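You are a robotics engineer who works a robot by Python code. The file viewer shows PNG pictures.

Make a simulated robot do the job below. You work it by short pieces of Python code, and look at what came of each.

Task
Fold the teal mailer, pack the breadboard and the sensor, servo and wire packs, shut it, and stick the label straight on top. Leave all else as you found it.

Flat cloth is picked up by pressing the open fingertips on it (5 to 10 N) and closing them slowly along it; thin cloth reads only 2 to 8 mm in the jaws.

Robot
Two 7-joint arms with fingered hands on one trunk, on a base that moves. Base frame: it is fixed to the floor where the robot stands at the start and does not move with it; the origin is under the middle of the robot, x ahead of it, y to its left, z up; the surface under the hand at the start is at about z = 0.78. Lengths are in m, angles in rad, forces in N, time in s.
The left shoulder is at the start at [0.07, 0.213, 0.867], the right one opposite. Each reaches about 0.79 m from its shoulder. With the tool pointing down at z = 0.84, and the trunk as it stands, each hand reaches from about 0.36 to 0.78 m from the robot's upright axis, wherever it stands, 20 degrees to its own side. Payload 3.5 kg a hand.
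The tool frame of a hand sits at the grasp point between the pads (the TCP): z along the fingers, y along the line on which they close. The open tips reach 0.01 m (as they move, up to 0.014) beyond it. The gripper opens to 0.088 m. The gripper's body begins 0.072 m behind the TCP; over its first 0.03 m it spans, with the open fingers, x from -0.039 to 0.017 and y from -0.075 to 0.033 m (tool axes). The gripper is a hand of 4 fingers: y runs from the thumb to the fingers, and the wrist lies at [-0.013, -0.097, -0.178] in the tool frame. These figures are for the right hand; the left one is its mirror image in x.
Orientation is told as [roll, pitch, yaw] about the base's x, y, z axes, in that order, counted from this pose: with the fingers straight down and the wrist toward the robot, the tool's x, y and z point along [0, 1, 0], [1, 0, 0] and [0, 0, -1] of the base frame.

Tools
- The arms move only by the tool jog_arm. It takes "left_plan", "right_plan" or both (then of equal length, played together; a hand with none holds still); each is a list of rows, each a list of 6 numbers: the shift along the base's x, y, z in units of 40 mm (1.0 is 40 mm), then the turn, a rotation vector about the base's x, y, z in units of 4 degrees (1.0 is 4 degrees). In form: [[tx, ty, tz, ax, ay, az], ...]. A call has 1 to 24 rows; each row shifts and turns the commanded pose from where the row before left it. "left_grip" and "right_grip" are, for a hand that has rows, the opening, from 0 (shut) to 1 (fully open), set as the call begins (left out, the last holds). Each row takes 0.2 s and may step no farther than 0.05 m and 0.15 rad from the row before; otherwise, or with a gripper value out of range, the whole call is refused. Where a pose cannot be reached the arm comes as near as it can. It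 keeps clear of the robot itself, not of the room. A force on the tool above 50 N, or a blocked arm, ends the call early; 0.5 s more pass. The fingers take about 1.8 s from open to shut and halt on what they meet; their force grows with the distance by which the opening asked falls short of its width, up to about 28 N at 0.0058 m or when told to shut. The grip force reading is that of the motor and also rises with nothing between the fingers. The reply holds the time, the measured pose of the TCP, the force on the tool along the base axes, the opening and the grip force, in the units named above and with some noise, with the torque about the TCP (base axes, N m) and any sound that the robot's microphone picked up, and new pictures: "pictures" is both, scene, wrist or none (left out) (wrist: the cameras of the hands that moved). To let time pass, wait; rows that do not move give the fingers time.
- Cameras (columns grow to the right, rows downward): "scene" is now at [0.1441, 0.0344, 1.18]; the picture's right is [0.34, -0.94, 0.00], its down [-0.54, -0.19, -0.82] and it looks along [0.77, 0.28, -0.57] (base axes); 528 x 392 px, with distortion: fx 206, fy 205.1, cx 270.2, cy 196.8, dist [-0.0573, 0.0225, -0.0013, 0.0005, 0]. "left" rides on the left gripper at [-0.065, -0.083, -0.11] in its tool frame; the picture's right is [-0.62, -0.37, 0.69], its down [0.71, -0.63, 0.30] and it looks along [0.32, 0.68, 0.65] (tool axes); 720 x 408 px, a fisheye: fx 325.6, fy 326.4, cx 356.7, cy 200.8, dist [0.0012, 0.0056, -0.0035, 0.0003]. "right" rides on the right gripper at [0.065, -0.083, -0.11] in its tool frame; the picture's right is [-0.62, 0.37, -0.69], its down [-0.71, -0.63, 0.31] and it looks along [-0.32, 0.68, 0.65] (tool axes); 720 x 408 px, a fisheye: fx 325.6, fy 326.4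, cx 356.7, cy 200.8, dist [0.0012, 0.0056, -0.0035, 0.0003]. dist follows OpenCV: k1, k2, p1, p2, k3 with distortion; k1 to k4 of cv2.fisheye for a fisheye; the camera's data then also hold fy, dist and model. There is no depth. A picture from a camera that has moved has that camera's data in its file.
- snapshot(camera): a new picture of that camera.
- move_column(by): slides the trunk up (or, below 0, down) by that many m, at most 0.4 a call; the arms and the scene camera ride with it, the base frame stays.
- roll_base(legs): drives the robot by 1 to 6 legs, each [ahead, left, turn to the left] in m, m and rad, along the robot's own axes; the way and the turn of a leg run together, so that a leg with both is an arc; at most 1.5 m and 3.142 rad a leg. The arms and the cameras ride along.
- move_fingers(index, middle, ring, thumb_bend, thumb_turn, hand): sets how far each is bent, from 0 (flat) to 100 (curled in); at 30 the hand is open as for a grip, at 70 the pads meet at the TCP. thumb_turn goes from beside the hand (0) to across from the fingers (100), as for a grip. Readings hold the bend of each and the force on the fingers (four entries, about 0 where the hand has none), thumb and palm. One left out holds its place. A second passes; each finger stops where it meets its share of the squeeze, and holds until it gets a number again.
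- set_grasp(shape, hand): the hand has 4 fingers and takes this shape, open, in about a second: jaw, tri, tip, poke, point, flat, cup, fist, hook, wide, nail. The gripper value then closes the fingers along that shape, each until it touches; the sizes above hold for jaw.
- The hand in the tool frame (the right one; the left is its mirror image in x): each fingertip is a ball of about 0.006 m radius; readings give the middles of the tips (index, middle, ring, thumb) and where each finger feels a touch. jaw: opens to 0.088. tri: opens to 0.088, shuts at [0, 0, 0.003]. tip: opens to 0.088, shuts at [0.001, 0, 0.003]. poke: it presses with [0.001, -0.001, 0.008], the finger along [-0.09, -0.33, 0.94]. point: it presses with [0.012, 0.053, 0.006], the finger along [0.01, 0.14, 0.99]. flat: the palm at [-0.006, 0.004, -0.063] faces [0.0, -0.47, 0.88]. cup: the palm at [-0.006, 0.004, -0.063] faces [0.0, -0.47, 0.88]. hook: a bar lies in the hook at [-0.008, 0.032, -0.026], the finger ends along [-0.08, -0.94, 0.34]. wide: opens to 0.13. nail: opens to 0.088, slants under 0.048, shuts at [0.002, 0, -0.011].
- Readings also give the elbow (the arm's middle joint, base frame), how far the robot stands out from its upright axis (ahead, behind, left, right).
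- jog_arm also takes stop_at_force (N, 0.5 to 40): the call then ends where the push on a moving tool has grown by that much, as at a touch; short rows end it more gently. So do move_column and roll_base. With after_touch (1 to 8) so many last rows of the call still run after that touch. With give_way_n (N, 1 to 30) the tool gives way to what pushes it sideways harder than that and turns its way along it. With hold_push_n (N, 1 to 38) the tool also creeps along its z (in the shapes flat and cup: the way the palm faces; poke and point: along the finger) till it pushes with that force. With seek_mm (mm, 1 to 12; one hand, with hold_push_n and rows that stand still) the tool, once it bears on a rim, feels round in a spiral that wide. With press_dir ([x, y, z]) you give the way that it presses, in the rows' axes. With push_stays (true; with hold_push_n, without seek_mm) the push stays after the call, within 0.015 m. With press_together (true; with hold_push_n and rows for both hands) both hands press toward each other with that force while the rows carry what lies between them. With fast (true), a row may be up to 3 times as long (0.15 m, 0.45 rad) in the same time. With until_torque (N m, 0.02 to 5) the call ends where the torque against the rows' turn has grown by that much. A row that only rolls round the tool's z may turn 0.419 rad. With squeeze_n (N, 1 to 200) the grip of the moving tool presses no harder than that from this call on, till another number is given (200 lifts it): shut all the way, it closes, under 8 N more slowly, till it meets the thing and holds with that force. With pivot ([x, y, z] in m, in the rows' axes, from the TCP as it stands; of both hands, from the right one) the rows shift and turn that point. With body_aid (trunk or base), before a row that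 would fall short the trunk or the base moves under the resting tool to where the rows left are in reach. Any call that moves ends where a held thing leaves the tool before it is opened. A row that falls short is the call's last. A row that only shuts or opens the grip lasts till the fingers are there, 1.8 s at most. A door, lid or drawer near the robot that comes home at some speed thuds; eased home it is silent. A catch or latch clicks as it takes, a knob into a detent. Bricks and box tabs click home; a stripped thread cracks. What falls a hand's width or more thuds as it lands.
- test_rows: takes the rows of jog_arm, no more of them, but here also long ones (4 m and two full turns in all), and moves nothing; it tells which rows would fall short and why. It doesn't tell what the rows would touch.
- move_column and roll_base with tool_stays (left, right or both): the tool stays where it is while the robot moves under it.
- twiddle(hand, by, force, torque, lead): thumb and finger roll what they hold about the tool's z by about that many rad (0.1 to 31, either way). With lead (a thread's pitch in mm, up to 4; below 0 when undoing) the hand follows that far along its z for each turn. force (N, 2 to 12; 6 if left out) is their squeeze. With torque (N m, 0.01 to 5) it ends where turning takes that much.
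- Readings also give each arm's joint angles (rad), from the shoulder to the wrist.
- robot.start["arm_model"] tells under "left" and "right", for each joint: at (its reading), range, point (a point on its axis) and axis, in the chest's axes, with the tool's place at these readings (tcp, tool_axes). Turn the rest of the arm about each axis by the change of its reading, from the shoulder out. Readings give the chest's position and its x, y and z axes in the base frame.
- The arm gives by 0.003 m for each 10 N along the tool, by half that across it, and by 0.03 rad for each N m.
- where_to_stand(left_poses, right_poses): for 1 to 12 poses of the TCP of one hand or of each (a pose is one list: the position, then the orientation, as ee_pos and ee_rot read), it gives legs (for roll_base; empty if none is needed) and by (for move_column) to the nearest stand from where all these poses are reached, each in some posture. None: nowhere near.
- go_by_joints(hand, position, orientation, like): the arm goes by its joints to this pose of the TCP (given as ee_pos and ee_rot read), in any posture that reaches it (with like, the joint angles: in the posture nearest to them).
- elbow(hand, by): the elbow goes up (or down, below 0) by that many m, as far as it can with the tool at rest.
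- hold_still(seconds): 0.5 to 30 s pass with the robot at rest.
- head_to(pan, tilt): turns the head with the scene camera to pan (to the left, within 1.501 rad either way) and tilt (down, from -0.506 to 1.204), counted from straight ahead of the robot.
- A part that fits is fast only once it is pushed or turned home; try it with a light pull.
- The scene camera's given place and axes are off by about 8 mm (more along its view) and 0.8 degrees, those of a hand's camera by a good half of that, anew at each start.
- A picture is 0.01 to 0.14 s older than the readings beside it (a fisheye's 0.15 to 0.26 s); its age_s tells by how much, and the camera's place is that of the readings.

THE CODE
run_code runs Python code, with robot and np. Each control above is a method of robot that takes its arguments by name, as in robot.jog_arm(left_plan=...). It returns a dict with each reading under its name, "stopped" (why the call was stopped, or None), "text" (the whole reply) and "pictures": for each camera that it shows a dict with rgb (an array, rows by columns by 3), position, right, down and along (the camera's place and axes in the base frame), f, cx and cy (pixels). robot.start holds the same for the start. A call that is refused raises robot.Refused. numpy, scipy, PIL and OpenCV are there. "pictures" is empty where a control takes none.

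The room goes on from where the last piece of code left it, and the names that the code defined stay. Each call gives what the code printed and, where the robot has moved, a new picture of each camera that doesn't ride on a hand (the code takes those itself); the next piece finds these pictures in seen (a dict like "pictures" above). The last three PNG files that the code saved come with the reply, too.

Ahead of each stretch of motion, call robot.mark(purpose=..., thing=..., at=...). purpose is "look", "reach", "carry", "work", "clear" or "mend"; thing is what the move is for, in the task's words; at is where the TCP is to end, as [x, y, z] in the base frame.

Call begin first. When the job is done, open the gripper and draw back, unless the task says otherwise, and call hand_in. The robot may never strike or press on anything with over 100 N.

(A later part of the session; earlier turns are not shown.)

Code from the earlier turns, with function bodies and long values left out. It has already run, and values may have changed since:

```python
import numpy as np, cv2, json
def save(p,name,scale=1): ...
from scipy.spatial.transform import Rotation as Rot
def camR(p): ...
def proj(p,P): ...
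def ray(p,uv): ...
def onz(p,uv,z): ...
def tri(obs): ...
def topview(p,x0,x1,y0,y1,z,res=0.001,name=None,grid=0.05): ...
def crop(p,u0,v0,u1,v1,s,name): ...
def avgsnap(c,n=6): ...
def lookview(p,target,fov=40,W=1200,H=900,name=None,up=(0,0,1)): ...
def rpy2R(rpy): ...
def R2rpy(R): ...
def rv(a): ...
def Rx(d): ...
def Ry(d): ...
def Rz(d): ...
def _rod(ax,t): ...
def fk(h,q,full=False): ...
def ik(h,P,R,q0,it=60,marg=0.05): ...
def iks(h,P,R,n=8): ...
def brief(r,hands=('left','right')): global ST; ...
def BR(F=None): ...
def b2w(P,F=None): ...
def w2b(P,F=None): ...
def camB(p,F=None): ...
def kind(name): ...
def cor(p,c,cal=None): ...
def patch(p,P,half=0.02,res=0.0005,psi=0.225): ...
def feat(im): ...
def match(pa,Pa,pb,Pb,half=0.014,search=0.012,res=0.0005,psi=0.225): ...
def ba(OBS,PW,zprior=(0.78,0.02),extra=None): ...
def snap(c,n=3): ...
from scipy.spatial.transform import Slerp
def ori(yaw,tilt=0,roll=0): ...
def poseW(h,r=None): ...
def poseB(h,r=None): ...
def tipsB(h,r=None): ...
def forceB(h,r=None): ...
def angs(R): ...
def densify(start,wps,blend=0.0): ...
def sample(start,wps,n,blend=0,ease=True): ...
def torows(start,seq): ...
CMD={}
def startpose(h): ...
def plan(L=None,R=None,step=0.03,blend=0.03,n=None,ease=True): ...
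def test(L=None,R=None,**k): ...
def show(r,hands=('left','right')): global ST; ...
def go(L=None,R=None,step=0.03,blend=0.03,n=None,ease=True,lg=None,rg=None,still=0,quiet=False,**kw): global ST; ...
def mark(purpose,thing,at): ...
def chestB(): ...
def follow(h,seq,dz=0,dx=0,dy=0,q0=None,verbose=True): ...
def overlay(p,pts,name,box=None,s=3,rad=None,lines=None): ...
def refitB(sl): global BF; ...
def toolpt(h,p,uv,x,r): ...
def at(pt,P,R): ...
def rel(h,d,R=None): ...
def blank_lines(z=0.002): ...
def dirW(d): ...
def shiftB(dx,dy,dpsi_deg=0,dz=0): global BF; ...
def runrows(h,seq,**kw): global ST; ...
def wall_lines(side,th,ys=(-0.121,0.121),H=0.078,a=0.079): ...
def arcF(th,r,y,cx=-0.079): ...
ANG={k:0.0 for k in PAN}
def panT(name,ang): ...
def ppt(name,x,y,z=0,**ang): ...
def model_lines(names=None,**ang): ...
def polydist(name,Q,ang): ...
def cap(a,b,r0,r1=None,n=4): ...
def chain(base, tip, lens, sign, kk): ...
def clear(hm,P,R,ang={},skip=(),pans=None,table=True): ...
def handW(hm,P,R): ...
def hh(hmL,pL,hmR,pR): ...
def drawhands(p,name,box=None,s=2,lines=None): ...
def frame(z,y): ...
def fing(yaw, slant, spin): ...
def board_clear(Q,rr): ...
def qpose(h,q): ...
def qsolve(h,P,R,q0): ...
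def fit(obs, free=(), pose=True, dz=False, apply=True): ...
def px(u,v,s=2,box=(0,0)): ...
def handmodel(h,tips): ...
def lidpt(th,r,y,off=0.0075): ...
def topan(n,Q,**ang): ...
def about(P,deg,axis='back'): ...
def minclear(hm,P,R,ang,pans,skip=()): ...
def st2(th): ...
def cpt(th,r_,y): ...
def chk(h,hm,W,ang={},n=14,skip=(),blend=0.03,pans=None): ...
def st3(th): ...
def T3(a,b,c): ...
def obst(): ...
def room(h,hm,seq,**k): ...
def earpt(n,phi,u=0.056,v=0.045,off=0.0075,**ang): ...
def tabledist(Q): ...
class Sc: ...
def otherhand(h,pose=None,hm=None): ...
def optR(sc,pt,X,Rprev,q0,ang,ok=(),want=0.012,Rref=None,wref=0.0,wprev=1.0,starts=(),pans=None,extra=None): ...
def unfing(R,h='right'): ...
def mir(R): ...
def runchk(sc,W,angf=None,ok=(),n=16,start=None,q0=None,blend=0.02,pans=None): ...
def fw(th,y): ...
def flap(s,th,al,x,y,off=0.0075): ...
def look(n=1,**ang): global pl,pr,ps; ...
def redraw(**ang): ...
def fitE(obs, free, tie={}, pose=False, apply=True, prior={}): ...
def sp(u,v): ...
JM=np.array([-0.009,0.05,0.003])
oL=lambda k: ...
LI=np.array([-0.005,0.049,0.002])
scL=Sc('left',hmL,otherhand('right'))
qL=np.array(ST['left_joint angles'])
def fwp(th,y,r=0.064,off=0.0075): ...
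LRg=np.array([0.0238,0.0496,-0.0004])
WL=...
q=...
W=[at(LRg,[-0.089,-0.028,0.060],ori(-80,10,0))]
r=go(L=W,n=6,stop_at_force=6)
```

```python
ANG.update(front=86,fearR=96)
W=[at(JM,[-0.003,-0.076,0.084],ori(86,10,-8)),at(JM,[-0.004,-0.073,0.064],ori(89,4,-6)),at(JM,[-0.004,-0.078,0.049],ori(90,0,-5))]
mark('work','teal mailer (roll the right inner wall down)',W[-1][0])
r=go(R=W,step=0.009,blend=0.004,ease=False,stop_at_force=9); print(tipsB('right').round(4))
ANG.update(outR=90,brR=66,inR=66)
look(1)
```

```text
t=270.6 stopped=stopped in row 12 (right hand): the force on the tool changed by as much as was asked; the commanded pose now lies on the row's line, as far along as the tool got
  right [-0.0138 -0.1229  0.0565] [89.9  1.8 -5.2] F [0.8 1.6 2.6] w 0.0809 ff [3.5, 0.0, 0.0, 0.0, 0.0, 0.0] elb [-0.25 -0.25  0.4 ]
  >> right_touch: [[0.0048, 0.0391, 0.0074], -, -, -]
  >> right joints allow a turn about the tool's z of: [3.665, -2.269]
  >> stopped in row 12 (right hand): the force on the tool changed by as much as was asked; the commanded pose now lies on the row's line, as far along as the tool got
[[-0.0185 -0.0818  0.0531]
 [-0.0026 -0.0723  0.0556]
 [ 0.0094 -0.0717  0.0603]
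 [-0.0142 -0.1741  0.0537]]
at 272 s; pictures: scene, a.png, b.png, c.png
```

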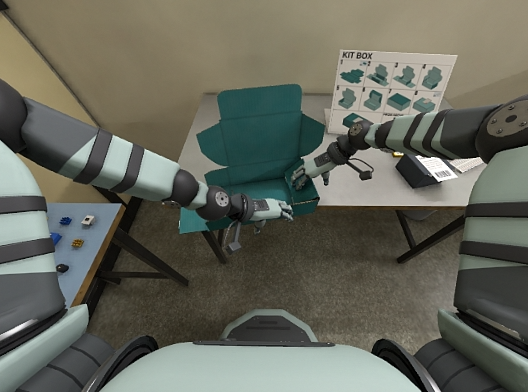

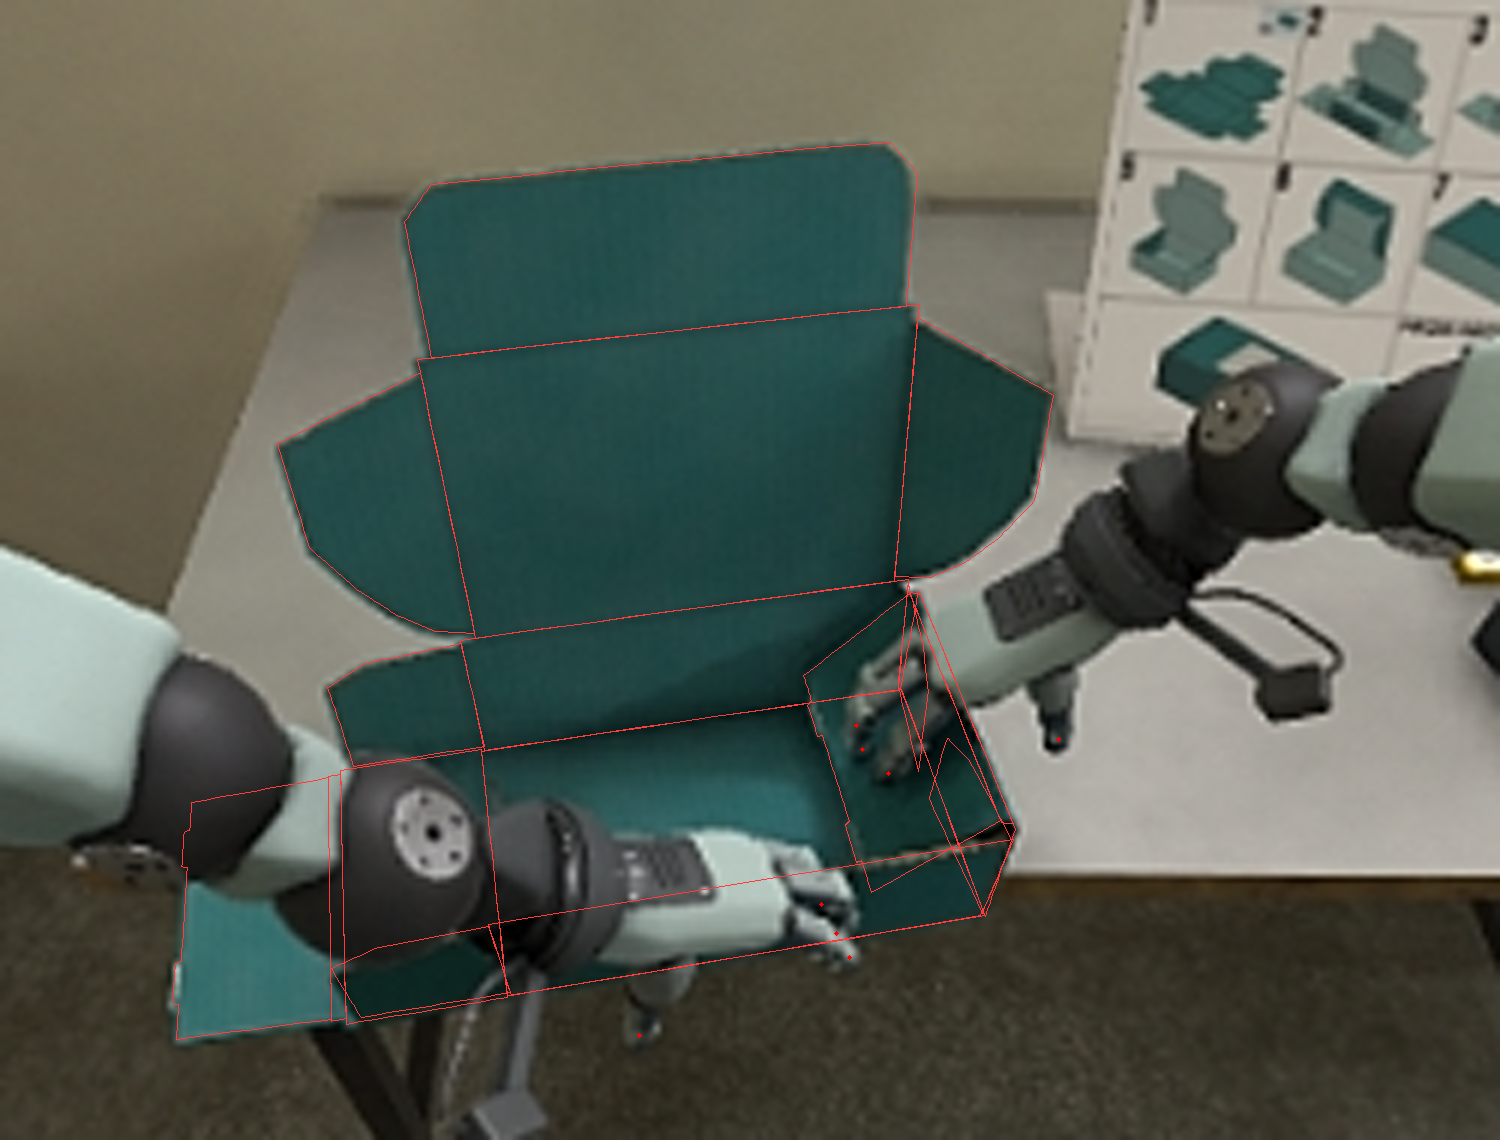

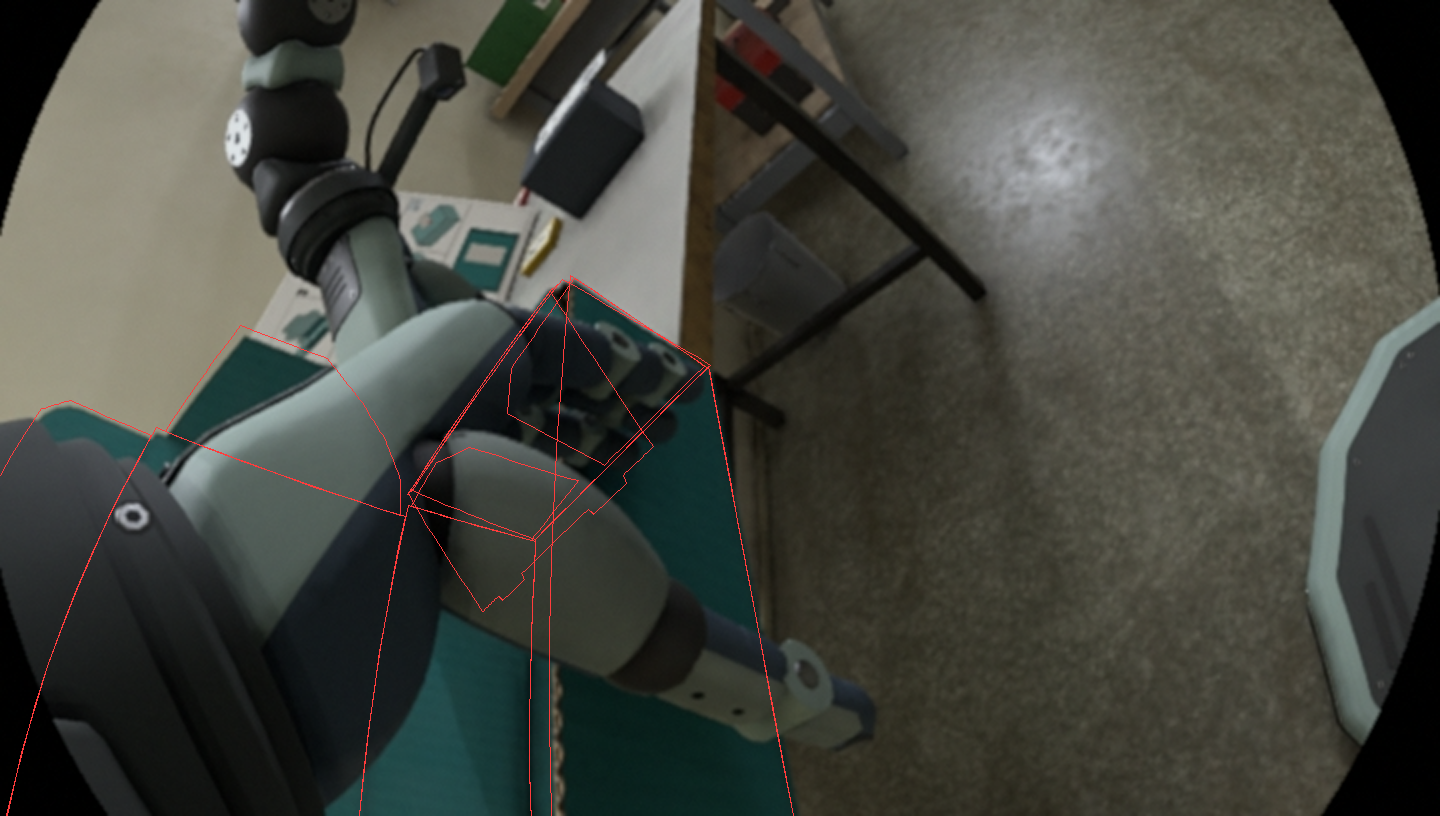

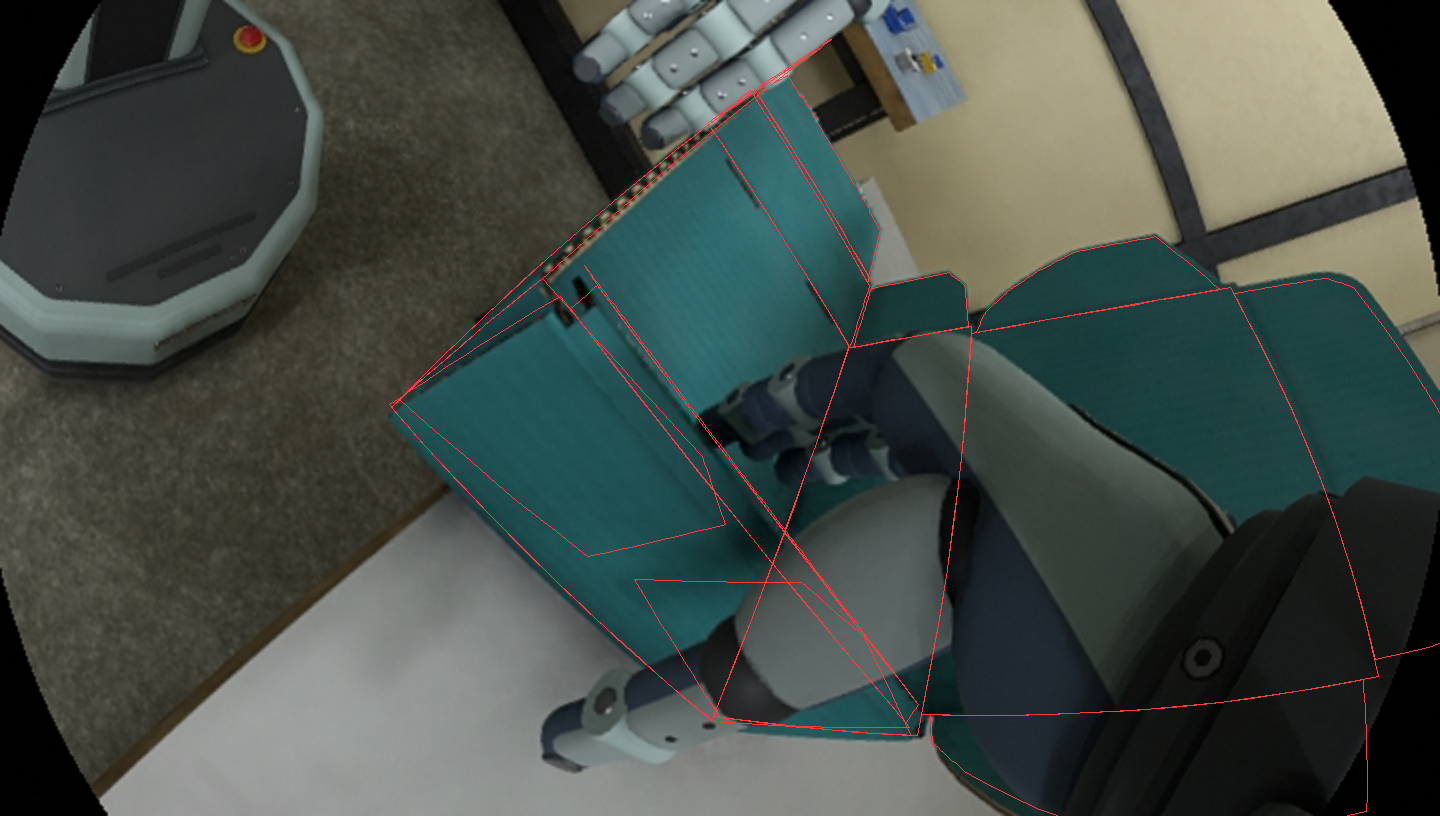

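```python
R_=ori(90,0,-3); P0=poseB('right')[0]
seq=[([-0.012,-0.118,0.0555]),([-0.011,-0.113,0.054]),([-0.010,-0.111,0.052]),([-0.009,-0.111,0.049]),([-0.008,-0.112,0.046]),([-0.008,-0.115,0.043]),([-0.008,-0.118,0.041]),([-0.008,-0.1205,0.040])]
Rs=Slerp([0,1],Rot.from_matrix([poseB('right')[1],R_]))(np.minimum(np.arange(1,9)/4,1)).as_matrix()
rows=torows(startpose('right'),[(np.array(p),R) for p,R in zip(seq,Rs)])+[[0.]*6]*4
mark('work','teal mailer (press the right inner wall out against the ears)',seq[-1])
r=robot.jog_arm(right_plan=rows,right_grip=0.0,squeeze_n=16); CMD.pop('right',None); show(r); print(tipsB('right').round(4))
ANG.update(outR=90,brR=88,inR=90)
look(1)
```

```text
t=274.9 stopped=None
  left [-0.1239  0.0149  0.0513] [-79.8  10.2   0.1] F [-0.1  0.2  0.1] w 0.086 ff [0.0, 0.0, 0.2, 0.0, 0.0, 0.0] elb [-0.15  0.33  0.44]
  right [-0.0082 -0.1222  0.0393] [89.7 -0.5 -3.2] F [0.2 1.1 1.6] w 0.0595 ff [0.2, 0.9, 0.9, 0.0, 0.0, 0.0] elb [-0.24 -0.24  0.4 ]
  >> right_touch: [-, [-0.0094, 0.0403, 0.0057], [-0.0241, 0.0374, 0.0031], -]
  >> right joints allow a turn about the tool's z of: [3.491, -2.443]
[[-0.0132 -0.0767  0.0358]
 [ 0.0024 -0.0782  0.0367]
 [ 0.0154 -0.0813  0.0397]
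 [-0.0084 -0.1449  0.0362]]
at 276 s; pictures: scene, a.png, b.png, c.png
```

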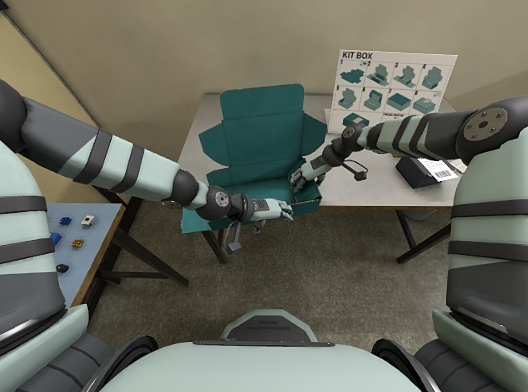

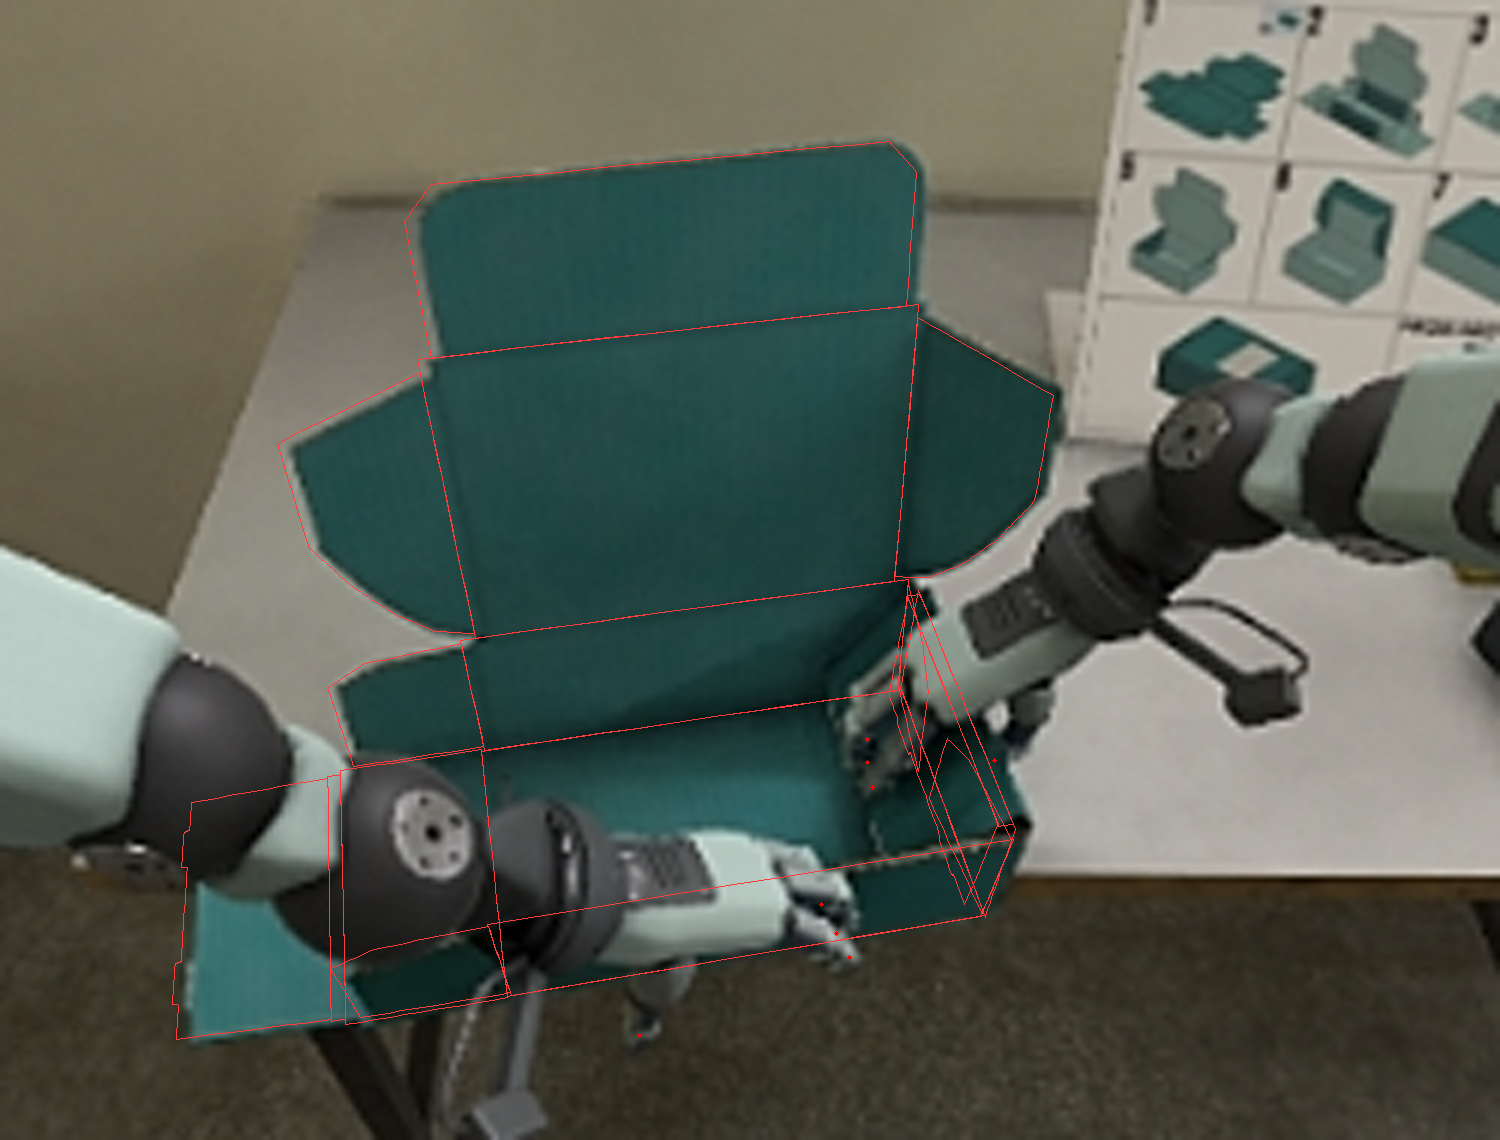

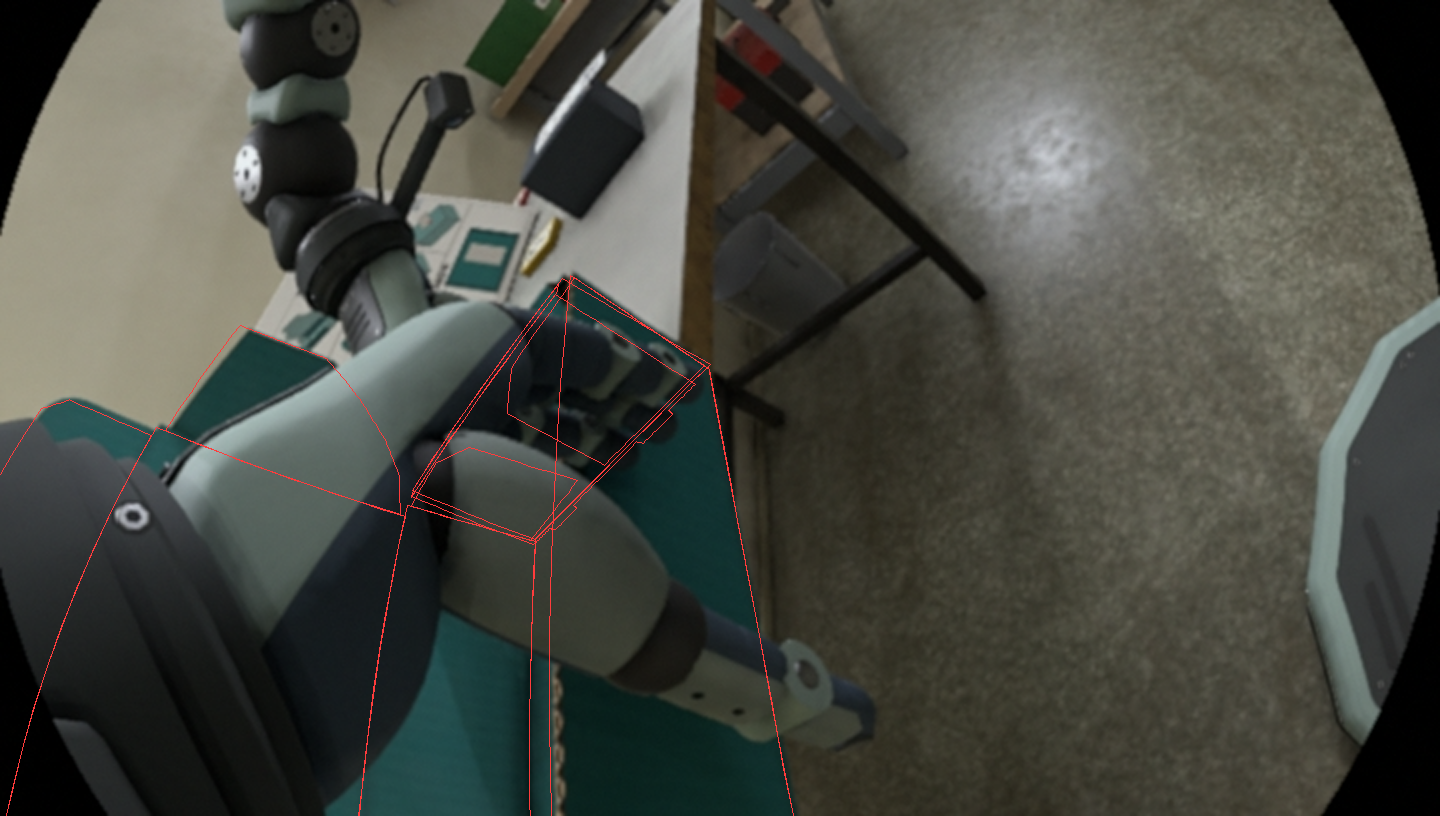

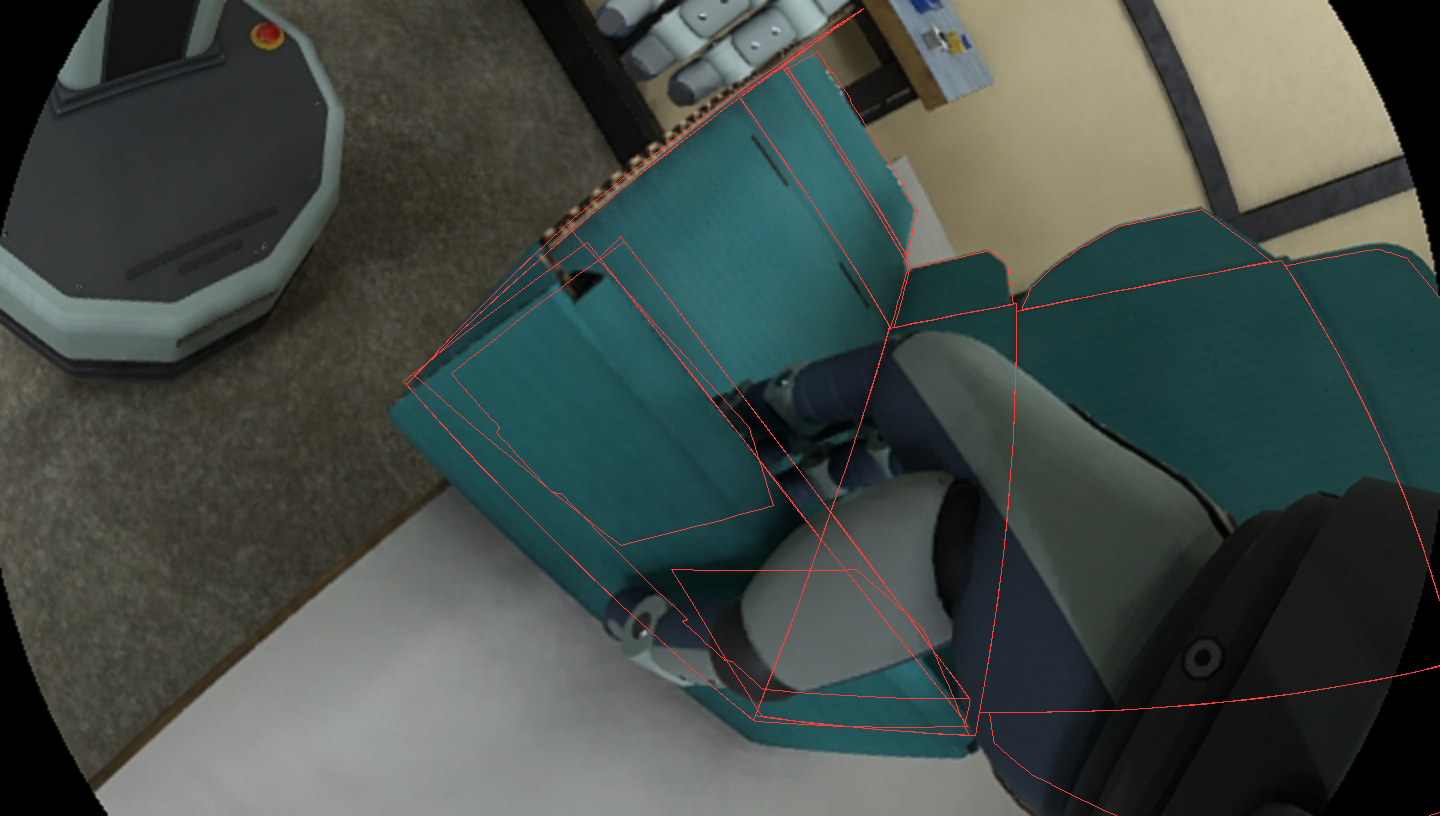

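```python
r=robot.hold_still(seconds=1.5); show(r,['right']); print(tipsB('right').round(4), r['right_bend'], r['right_finger_force'])
look(1)
```

```text
t=277.7 stopped=None
  right [-0.0088 -0.1212  0.0387] [89.7 -0.5 -3.2] F [-0.  -1.1  0.4] w 0.0506 ff [2.4, 1.4, 0.2, 0.0, 4.5, 0.0] elb [-0.24 -0.24  0.4 ]
  >> right_touch: [[0.0051, 0.0385, 0.0072], [-0.0092, 0.0371, 0.0062], -, [0.0003, -0.007, 0.0008]]
[[-0.0136 -0.0797  0.0333]
 [ 0.0008 -0.081   0.0358]
 [ 0.0143 -0.0829  0.04  ]
 [-0.0083 -0.133   0.038 ]] [36.0, 39.0, 41.0, 63.0, 100.0] 12.7
at 278 s; pictures: scene, a.png, b.png, c.png
```

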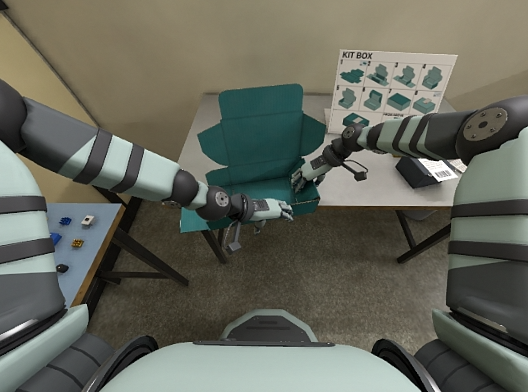

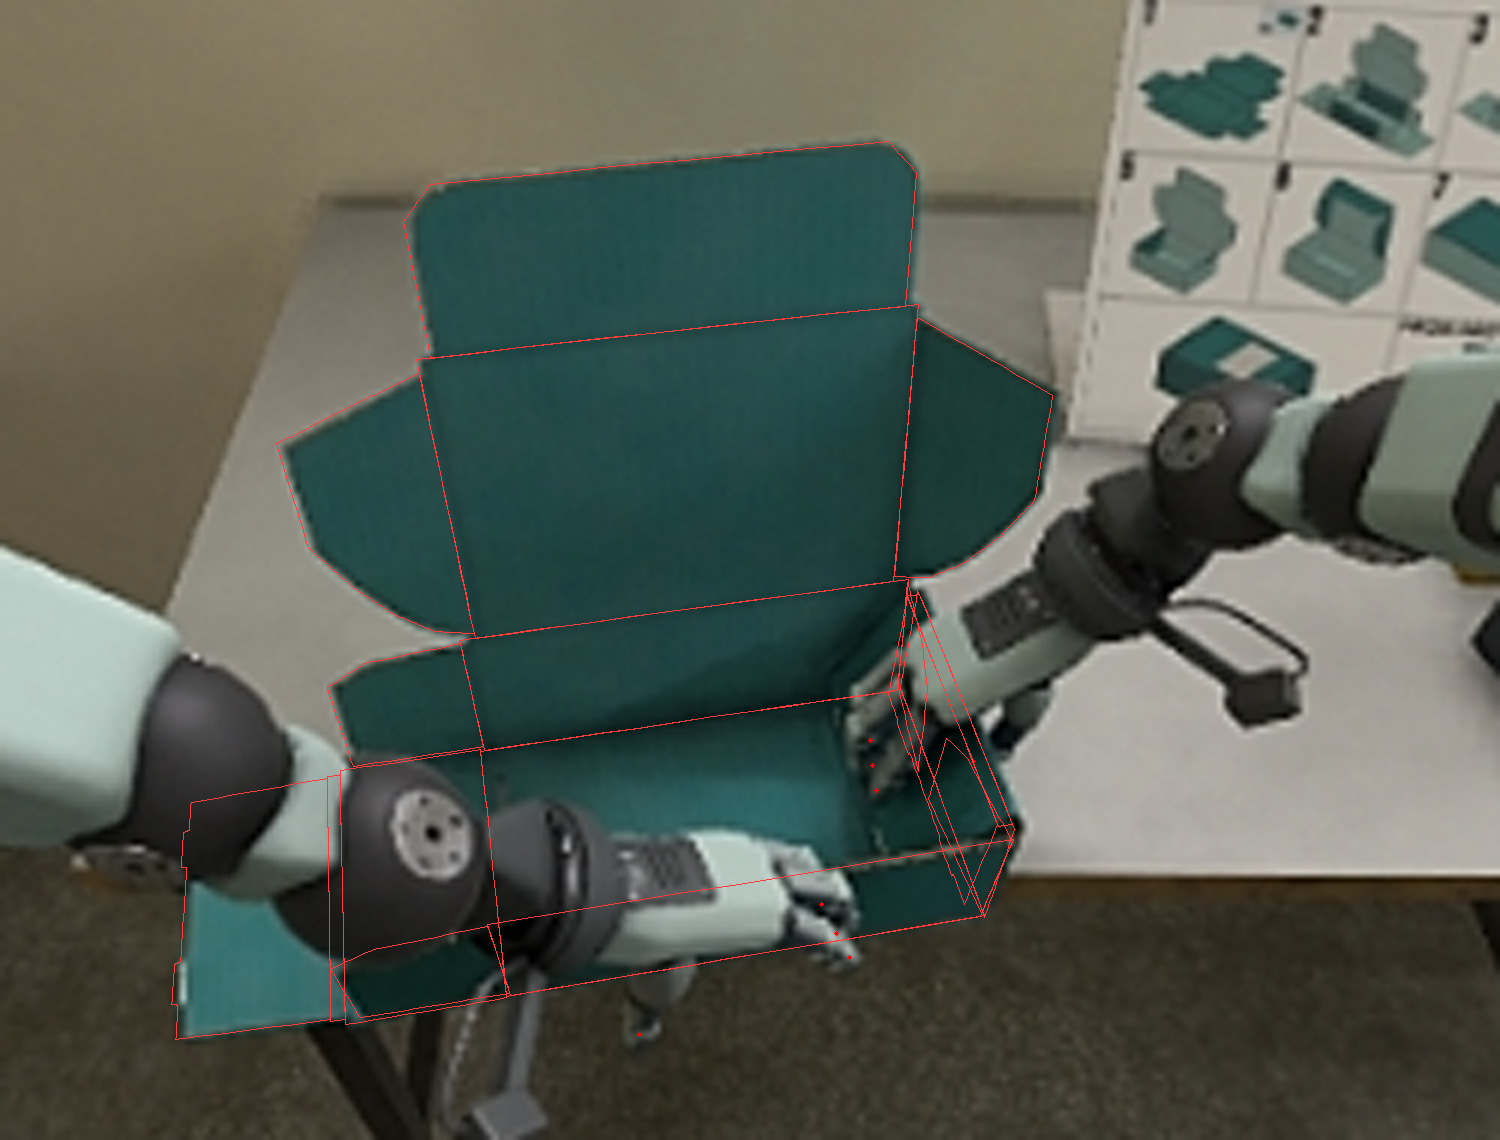

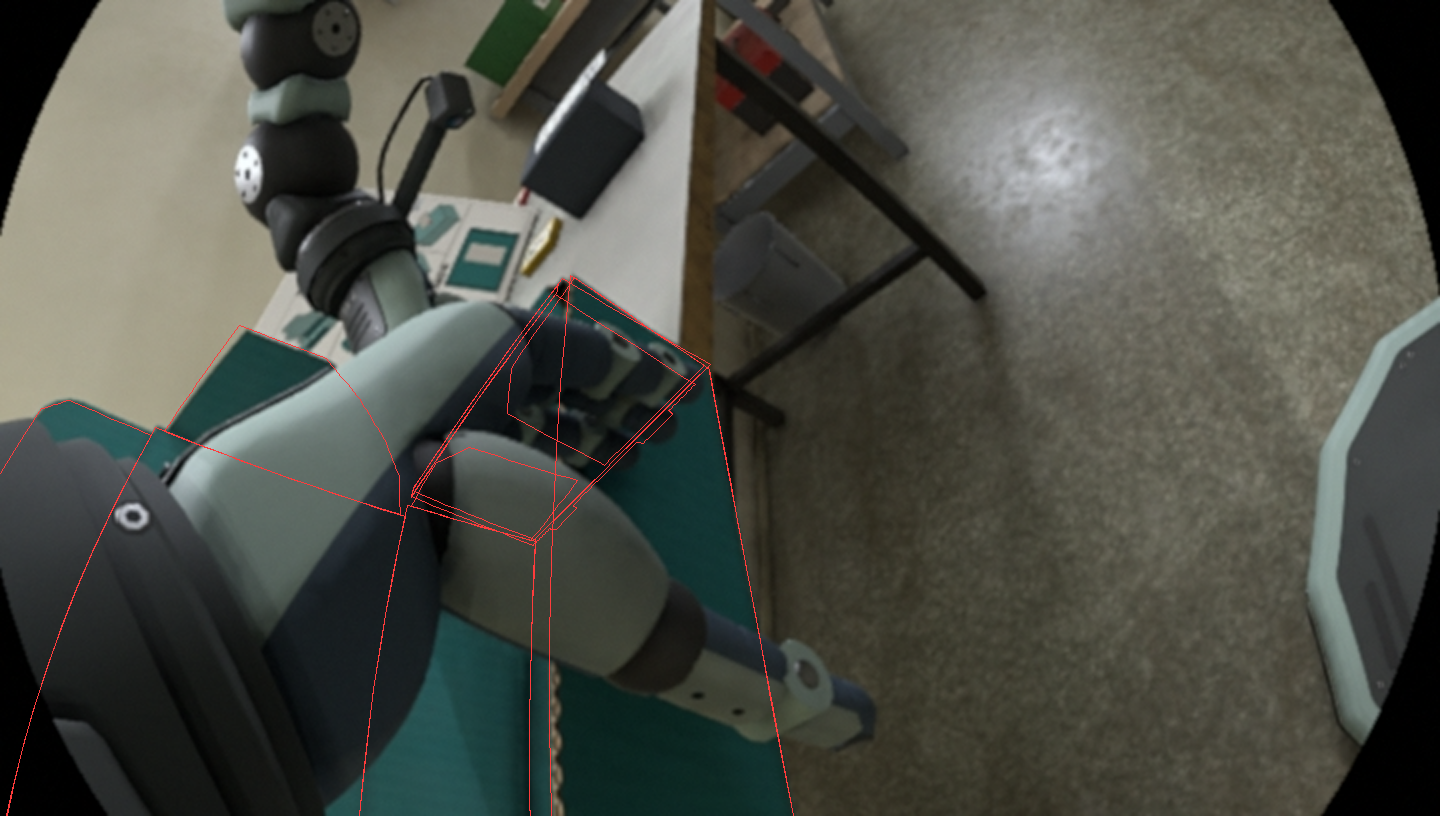

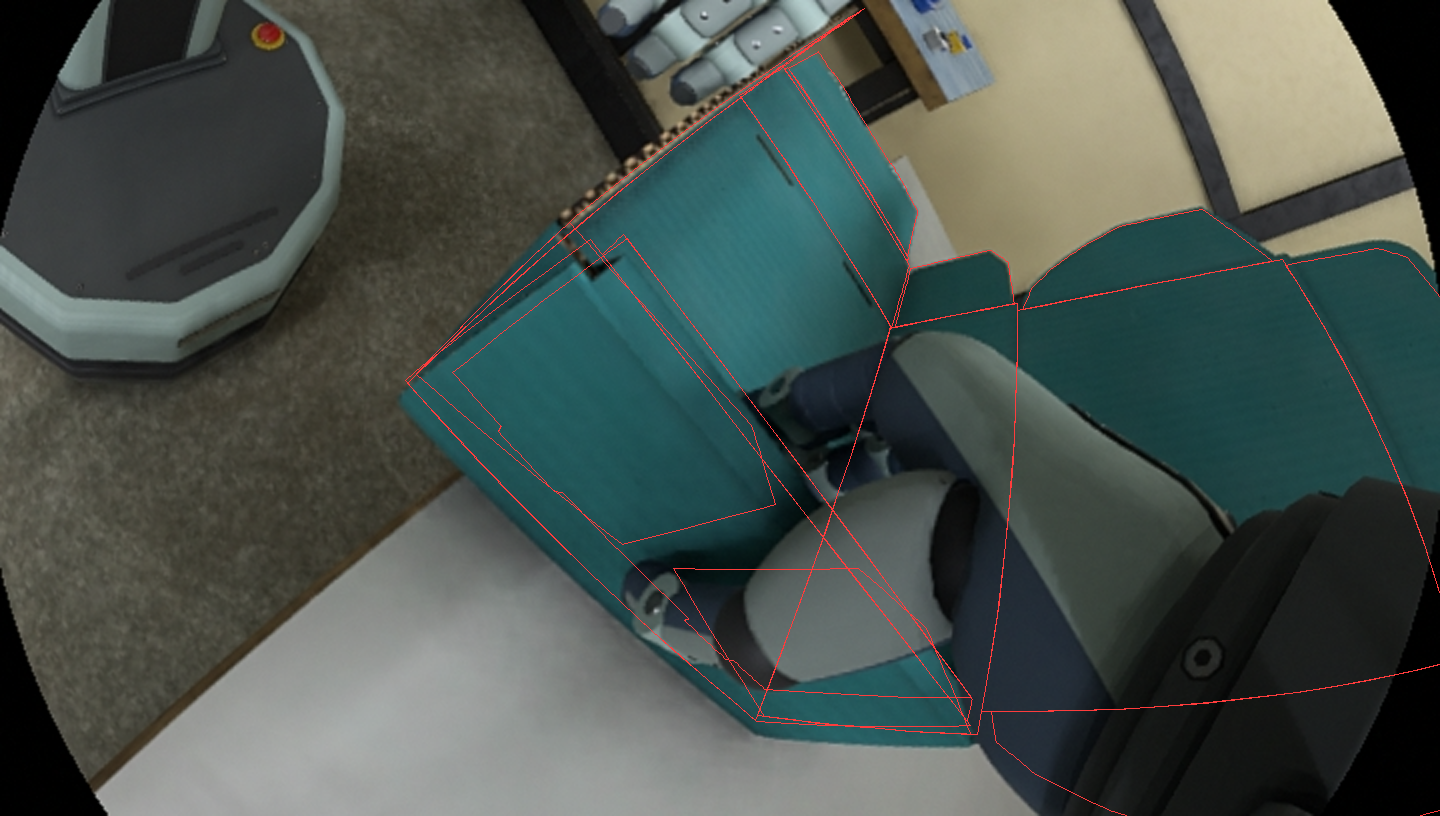

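```python
P0,Ra=poseB('right')
r=go(R=[(P0+[0,0,-0.006],Ra)],n=5,ease=False,still=6,rg=0.0,squeeze_n=200); print(tipsB('right').round(4), r['right_bend'], r['right_finger_force'])
look(1)
```

```text
t=280.4 stopped=None
  right [-0.0086 -0.1231  0.0359] [89.8 -0.2 -3.4] F [-2.  -3.4  8.4] w 0.0417 ff [9.3, 5.9, 1.7, 0.1, 21.8, 0.1] elb [-0.24 -0.24  0.39]
  >> right_touch: [[0.0052, 0.035, 0.0058], [-0.0091, 0.0337, 0.0042], [-0.0227, 0.0307, 0.002], [0.0013, -0.0037, 0.0014]]
  >> right joints allow a turn about the tool's z of: [3.491, -2.443]
[[-0.0131 -0.0847  0.0312]
 [ 0.0022 -0.0861  0.0333]
 [ 0.0146 -0.0883  0.0374]
 [-0.0088 -0.1303  0.0348]] [40.0, 42.0, 44.0, 65.0, 100.0] 28.0
at 280 s; pictures: scene, a.png, b.png, c.png
```

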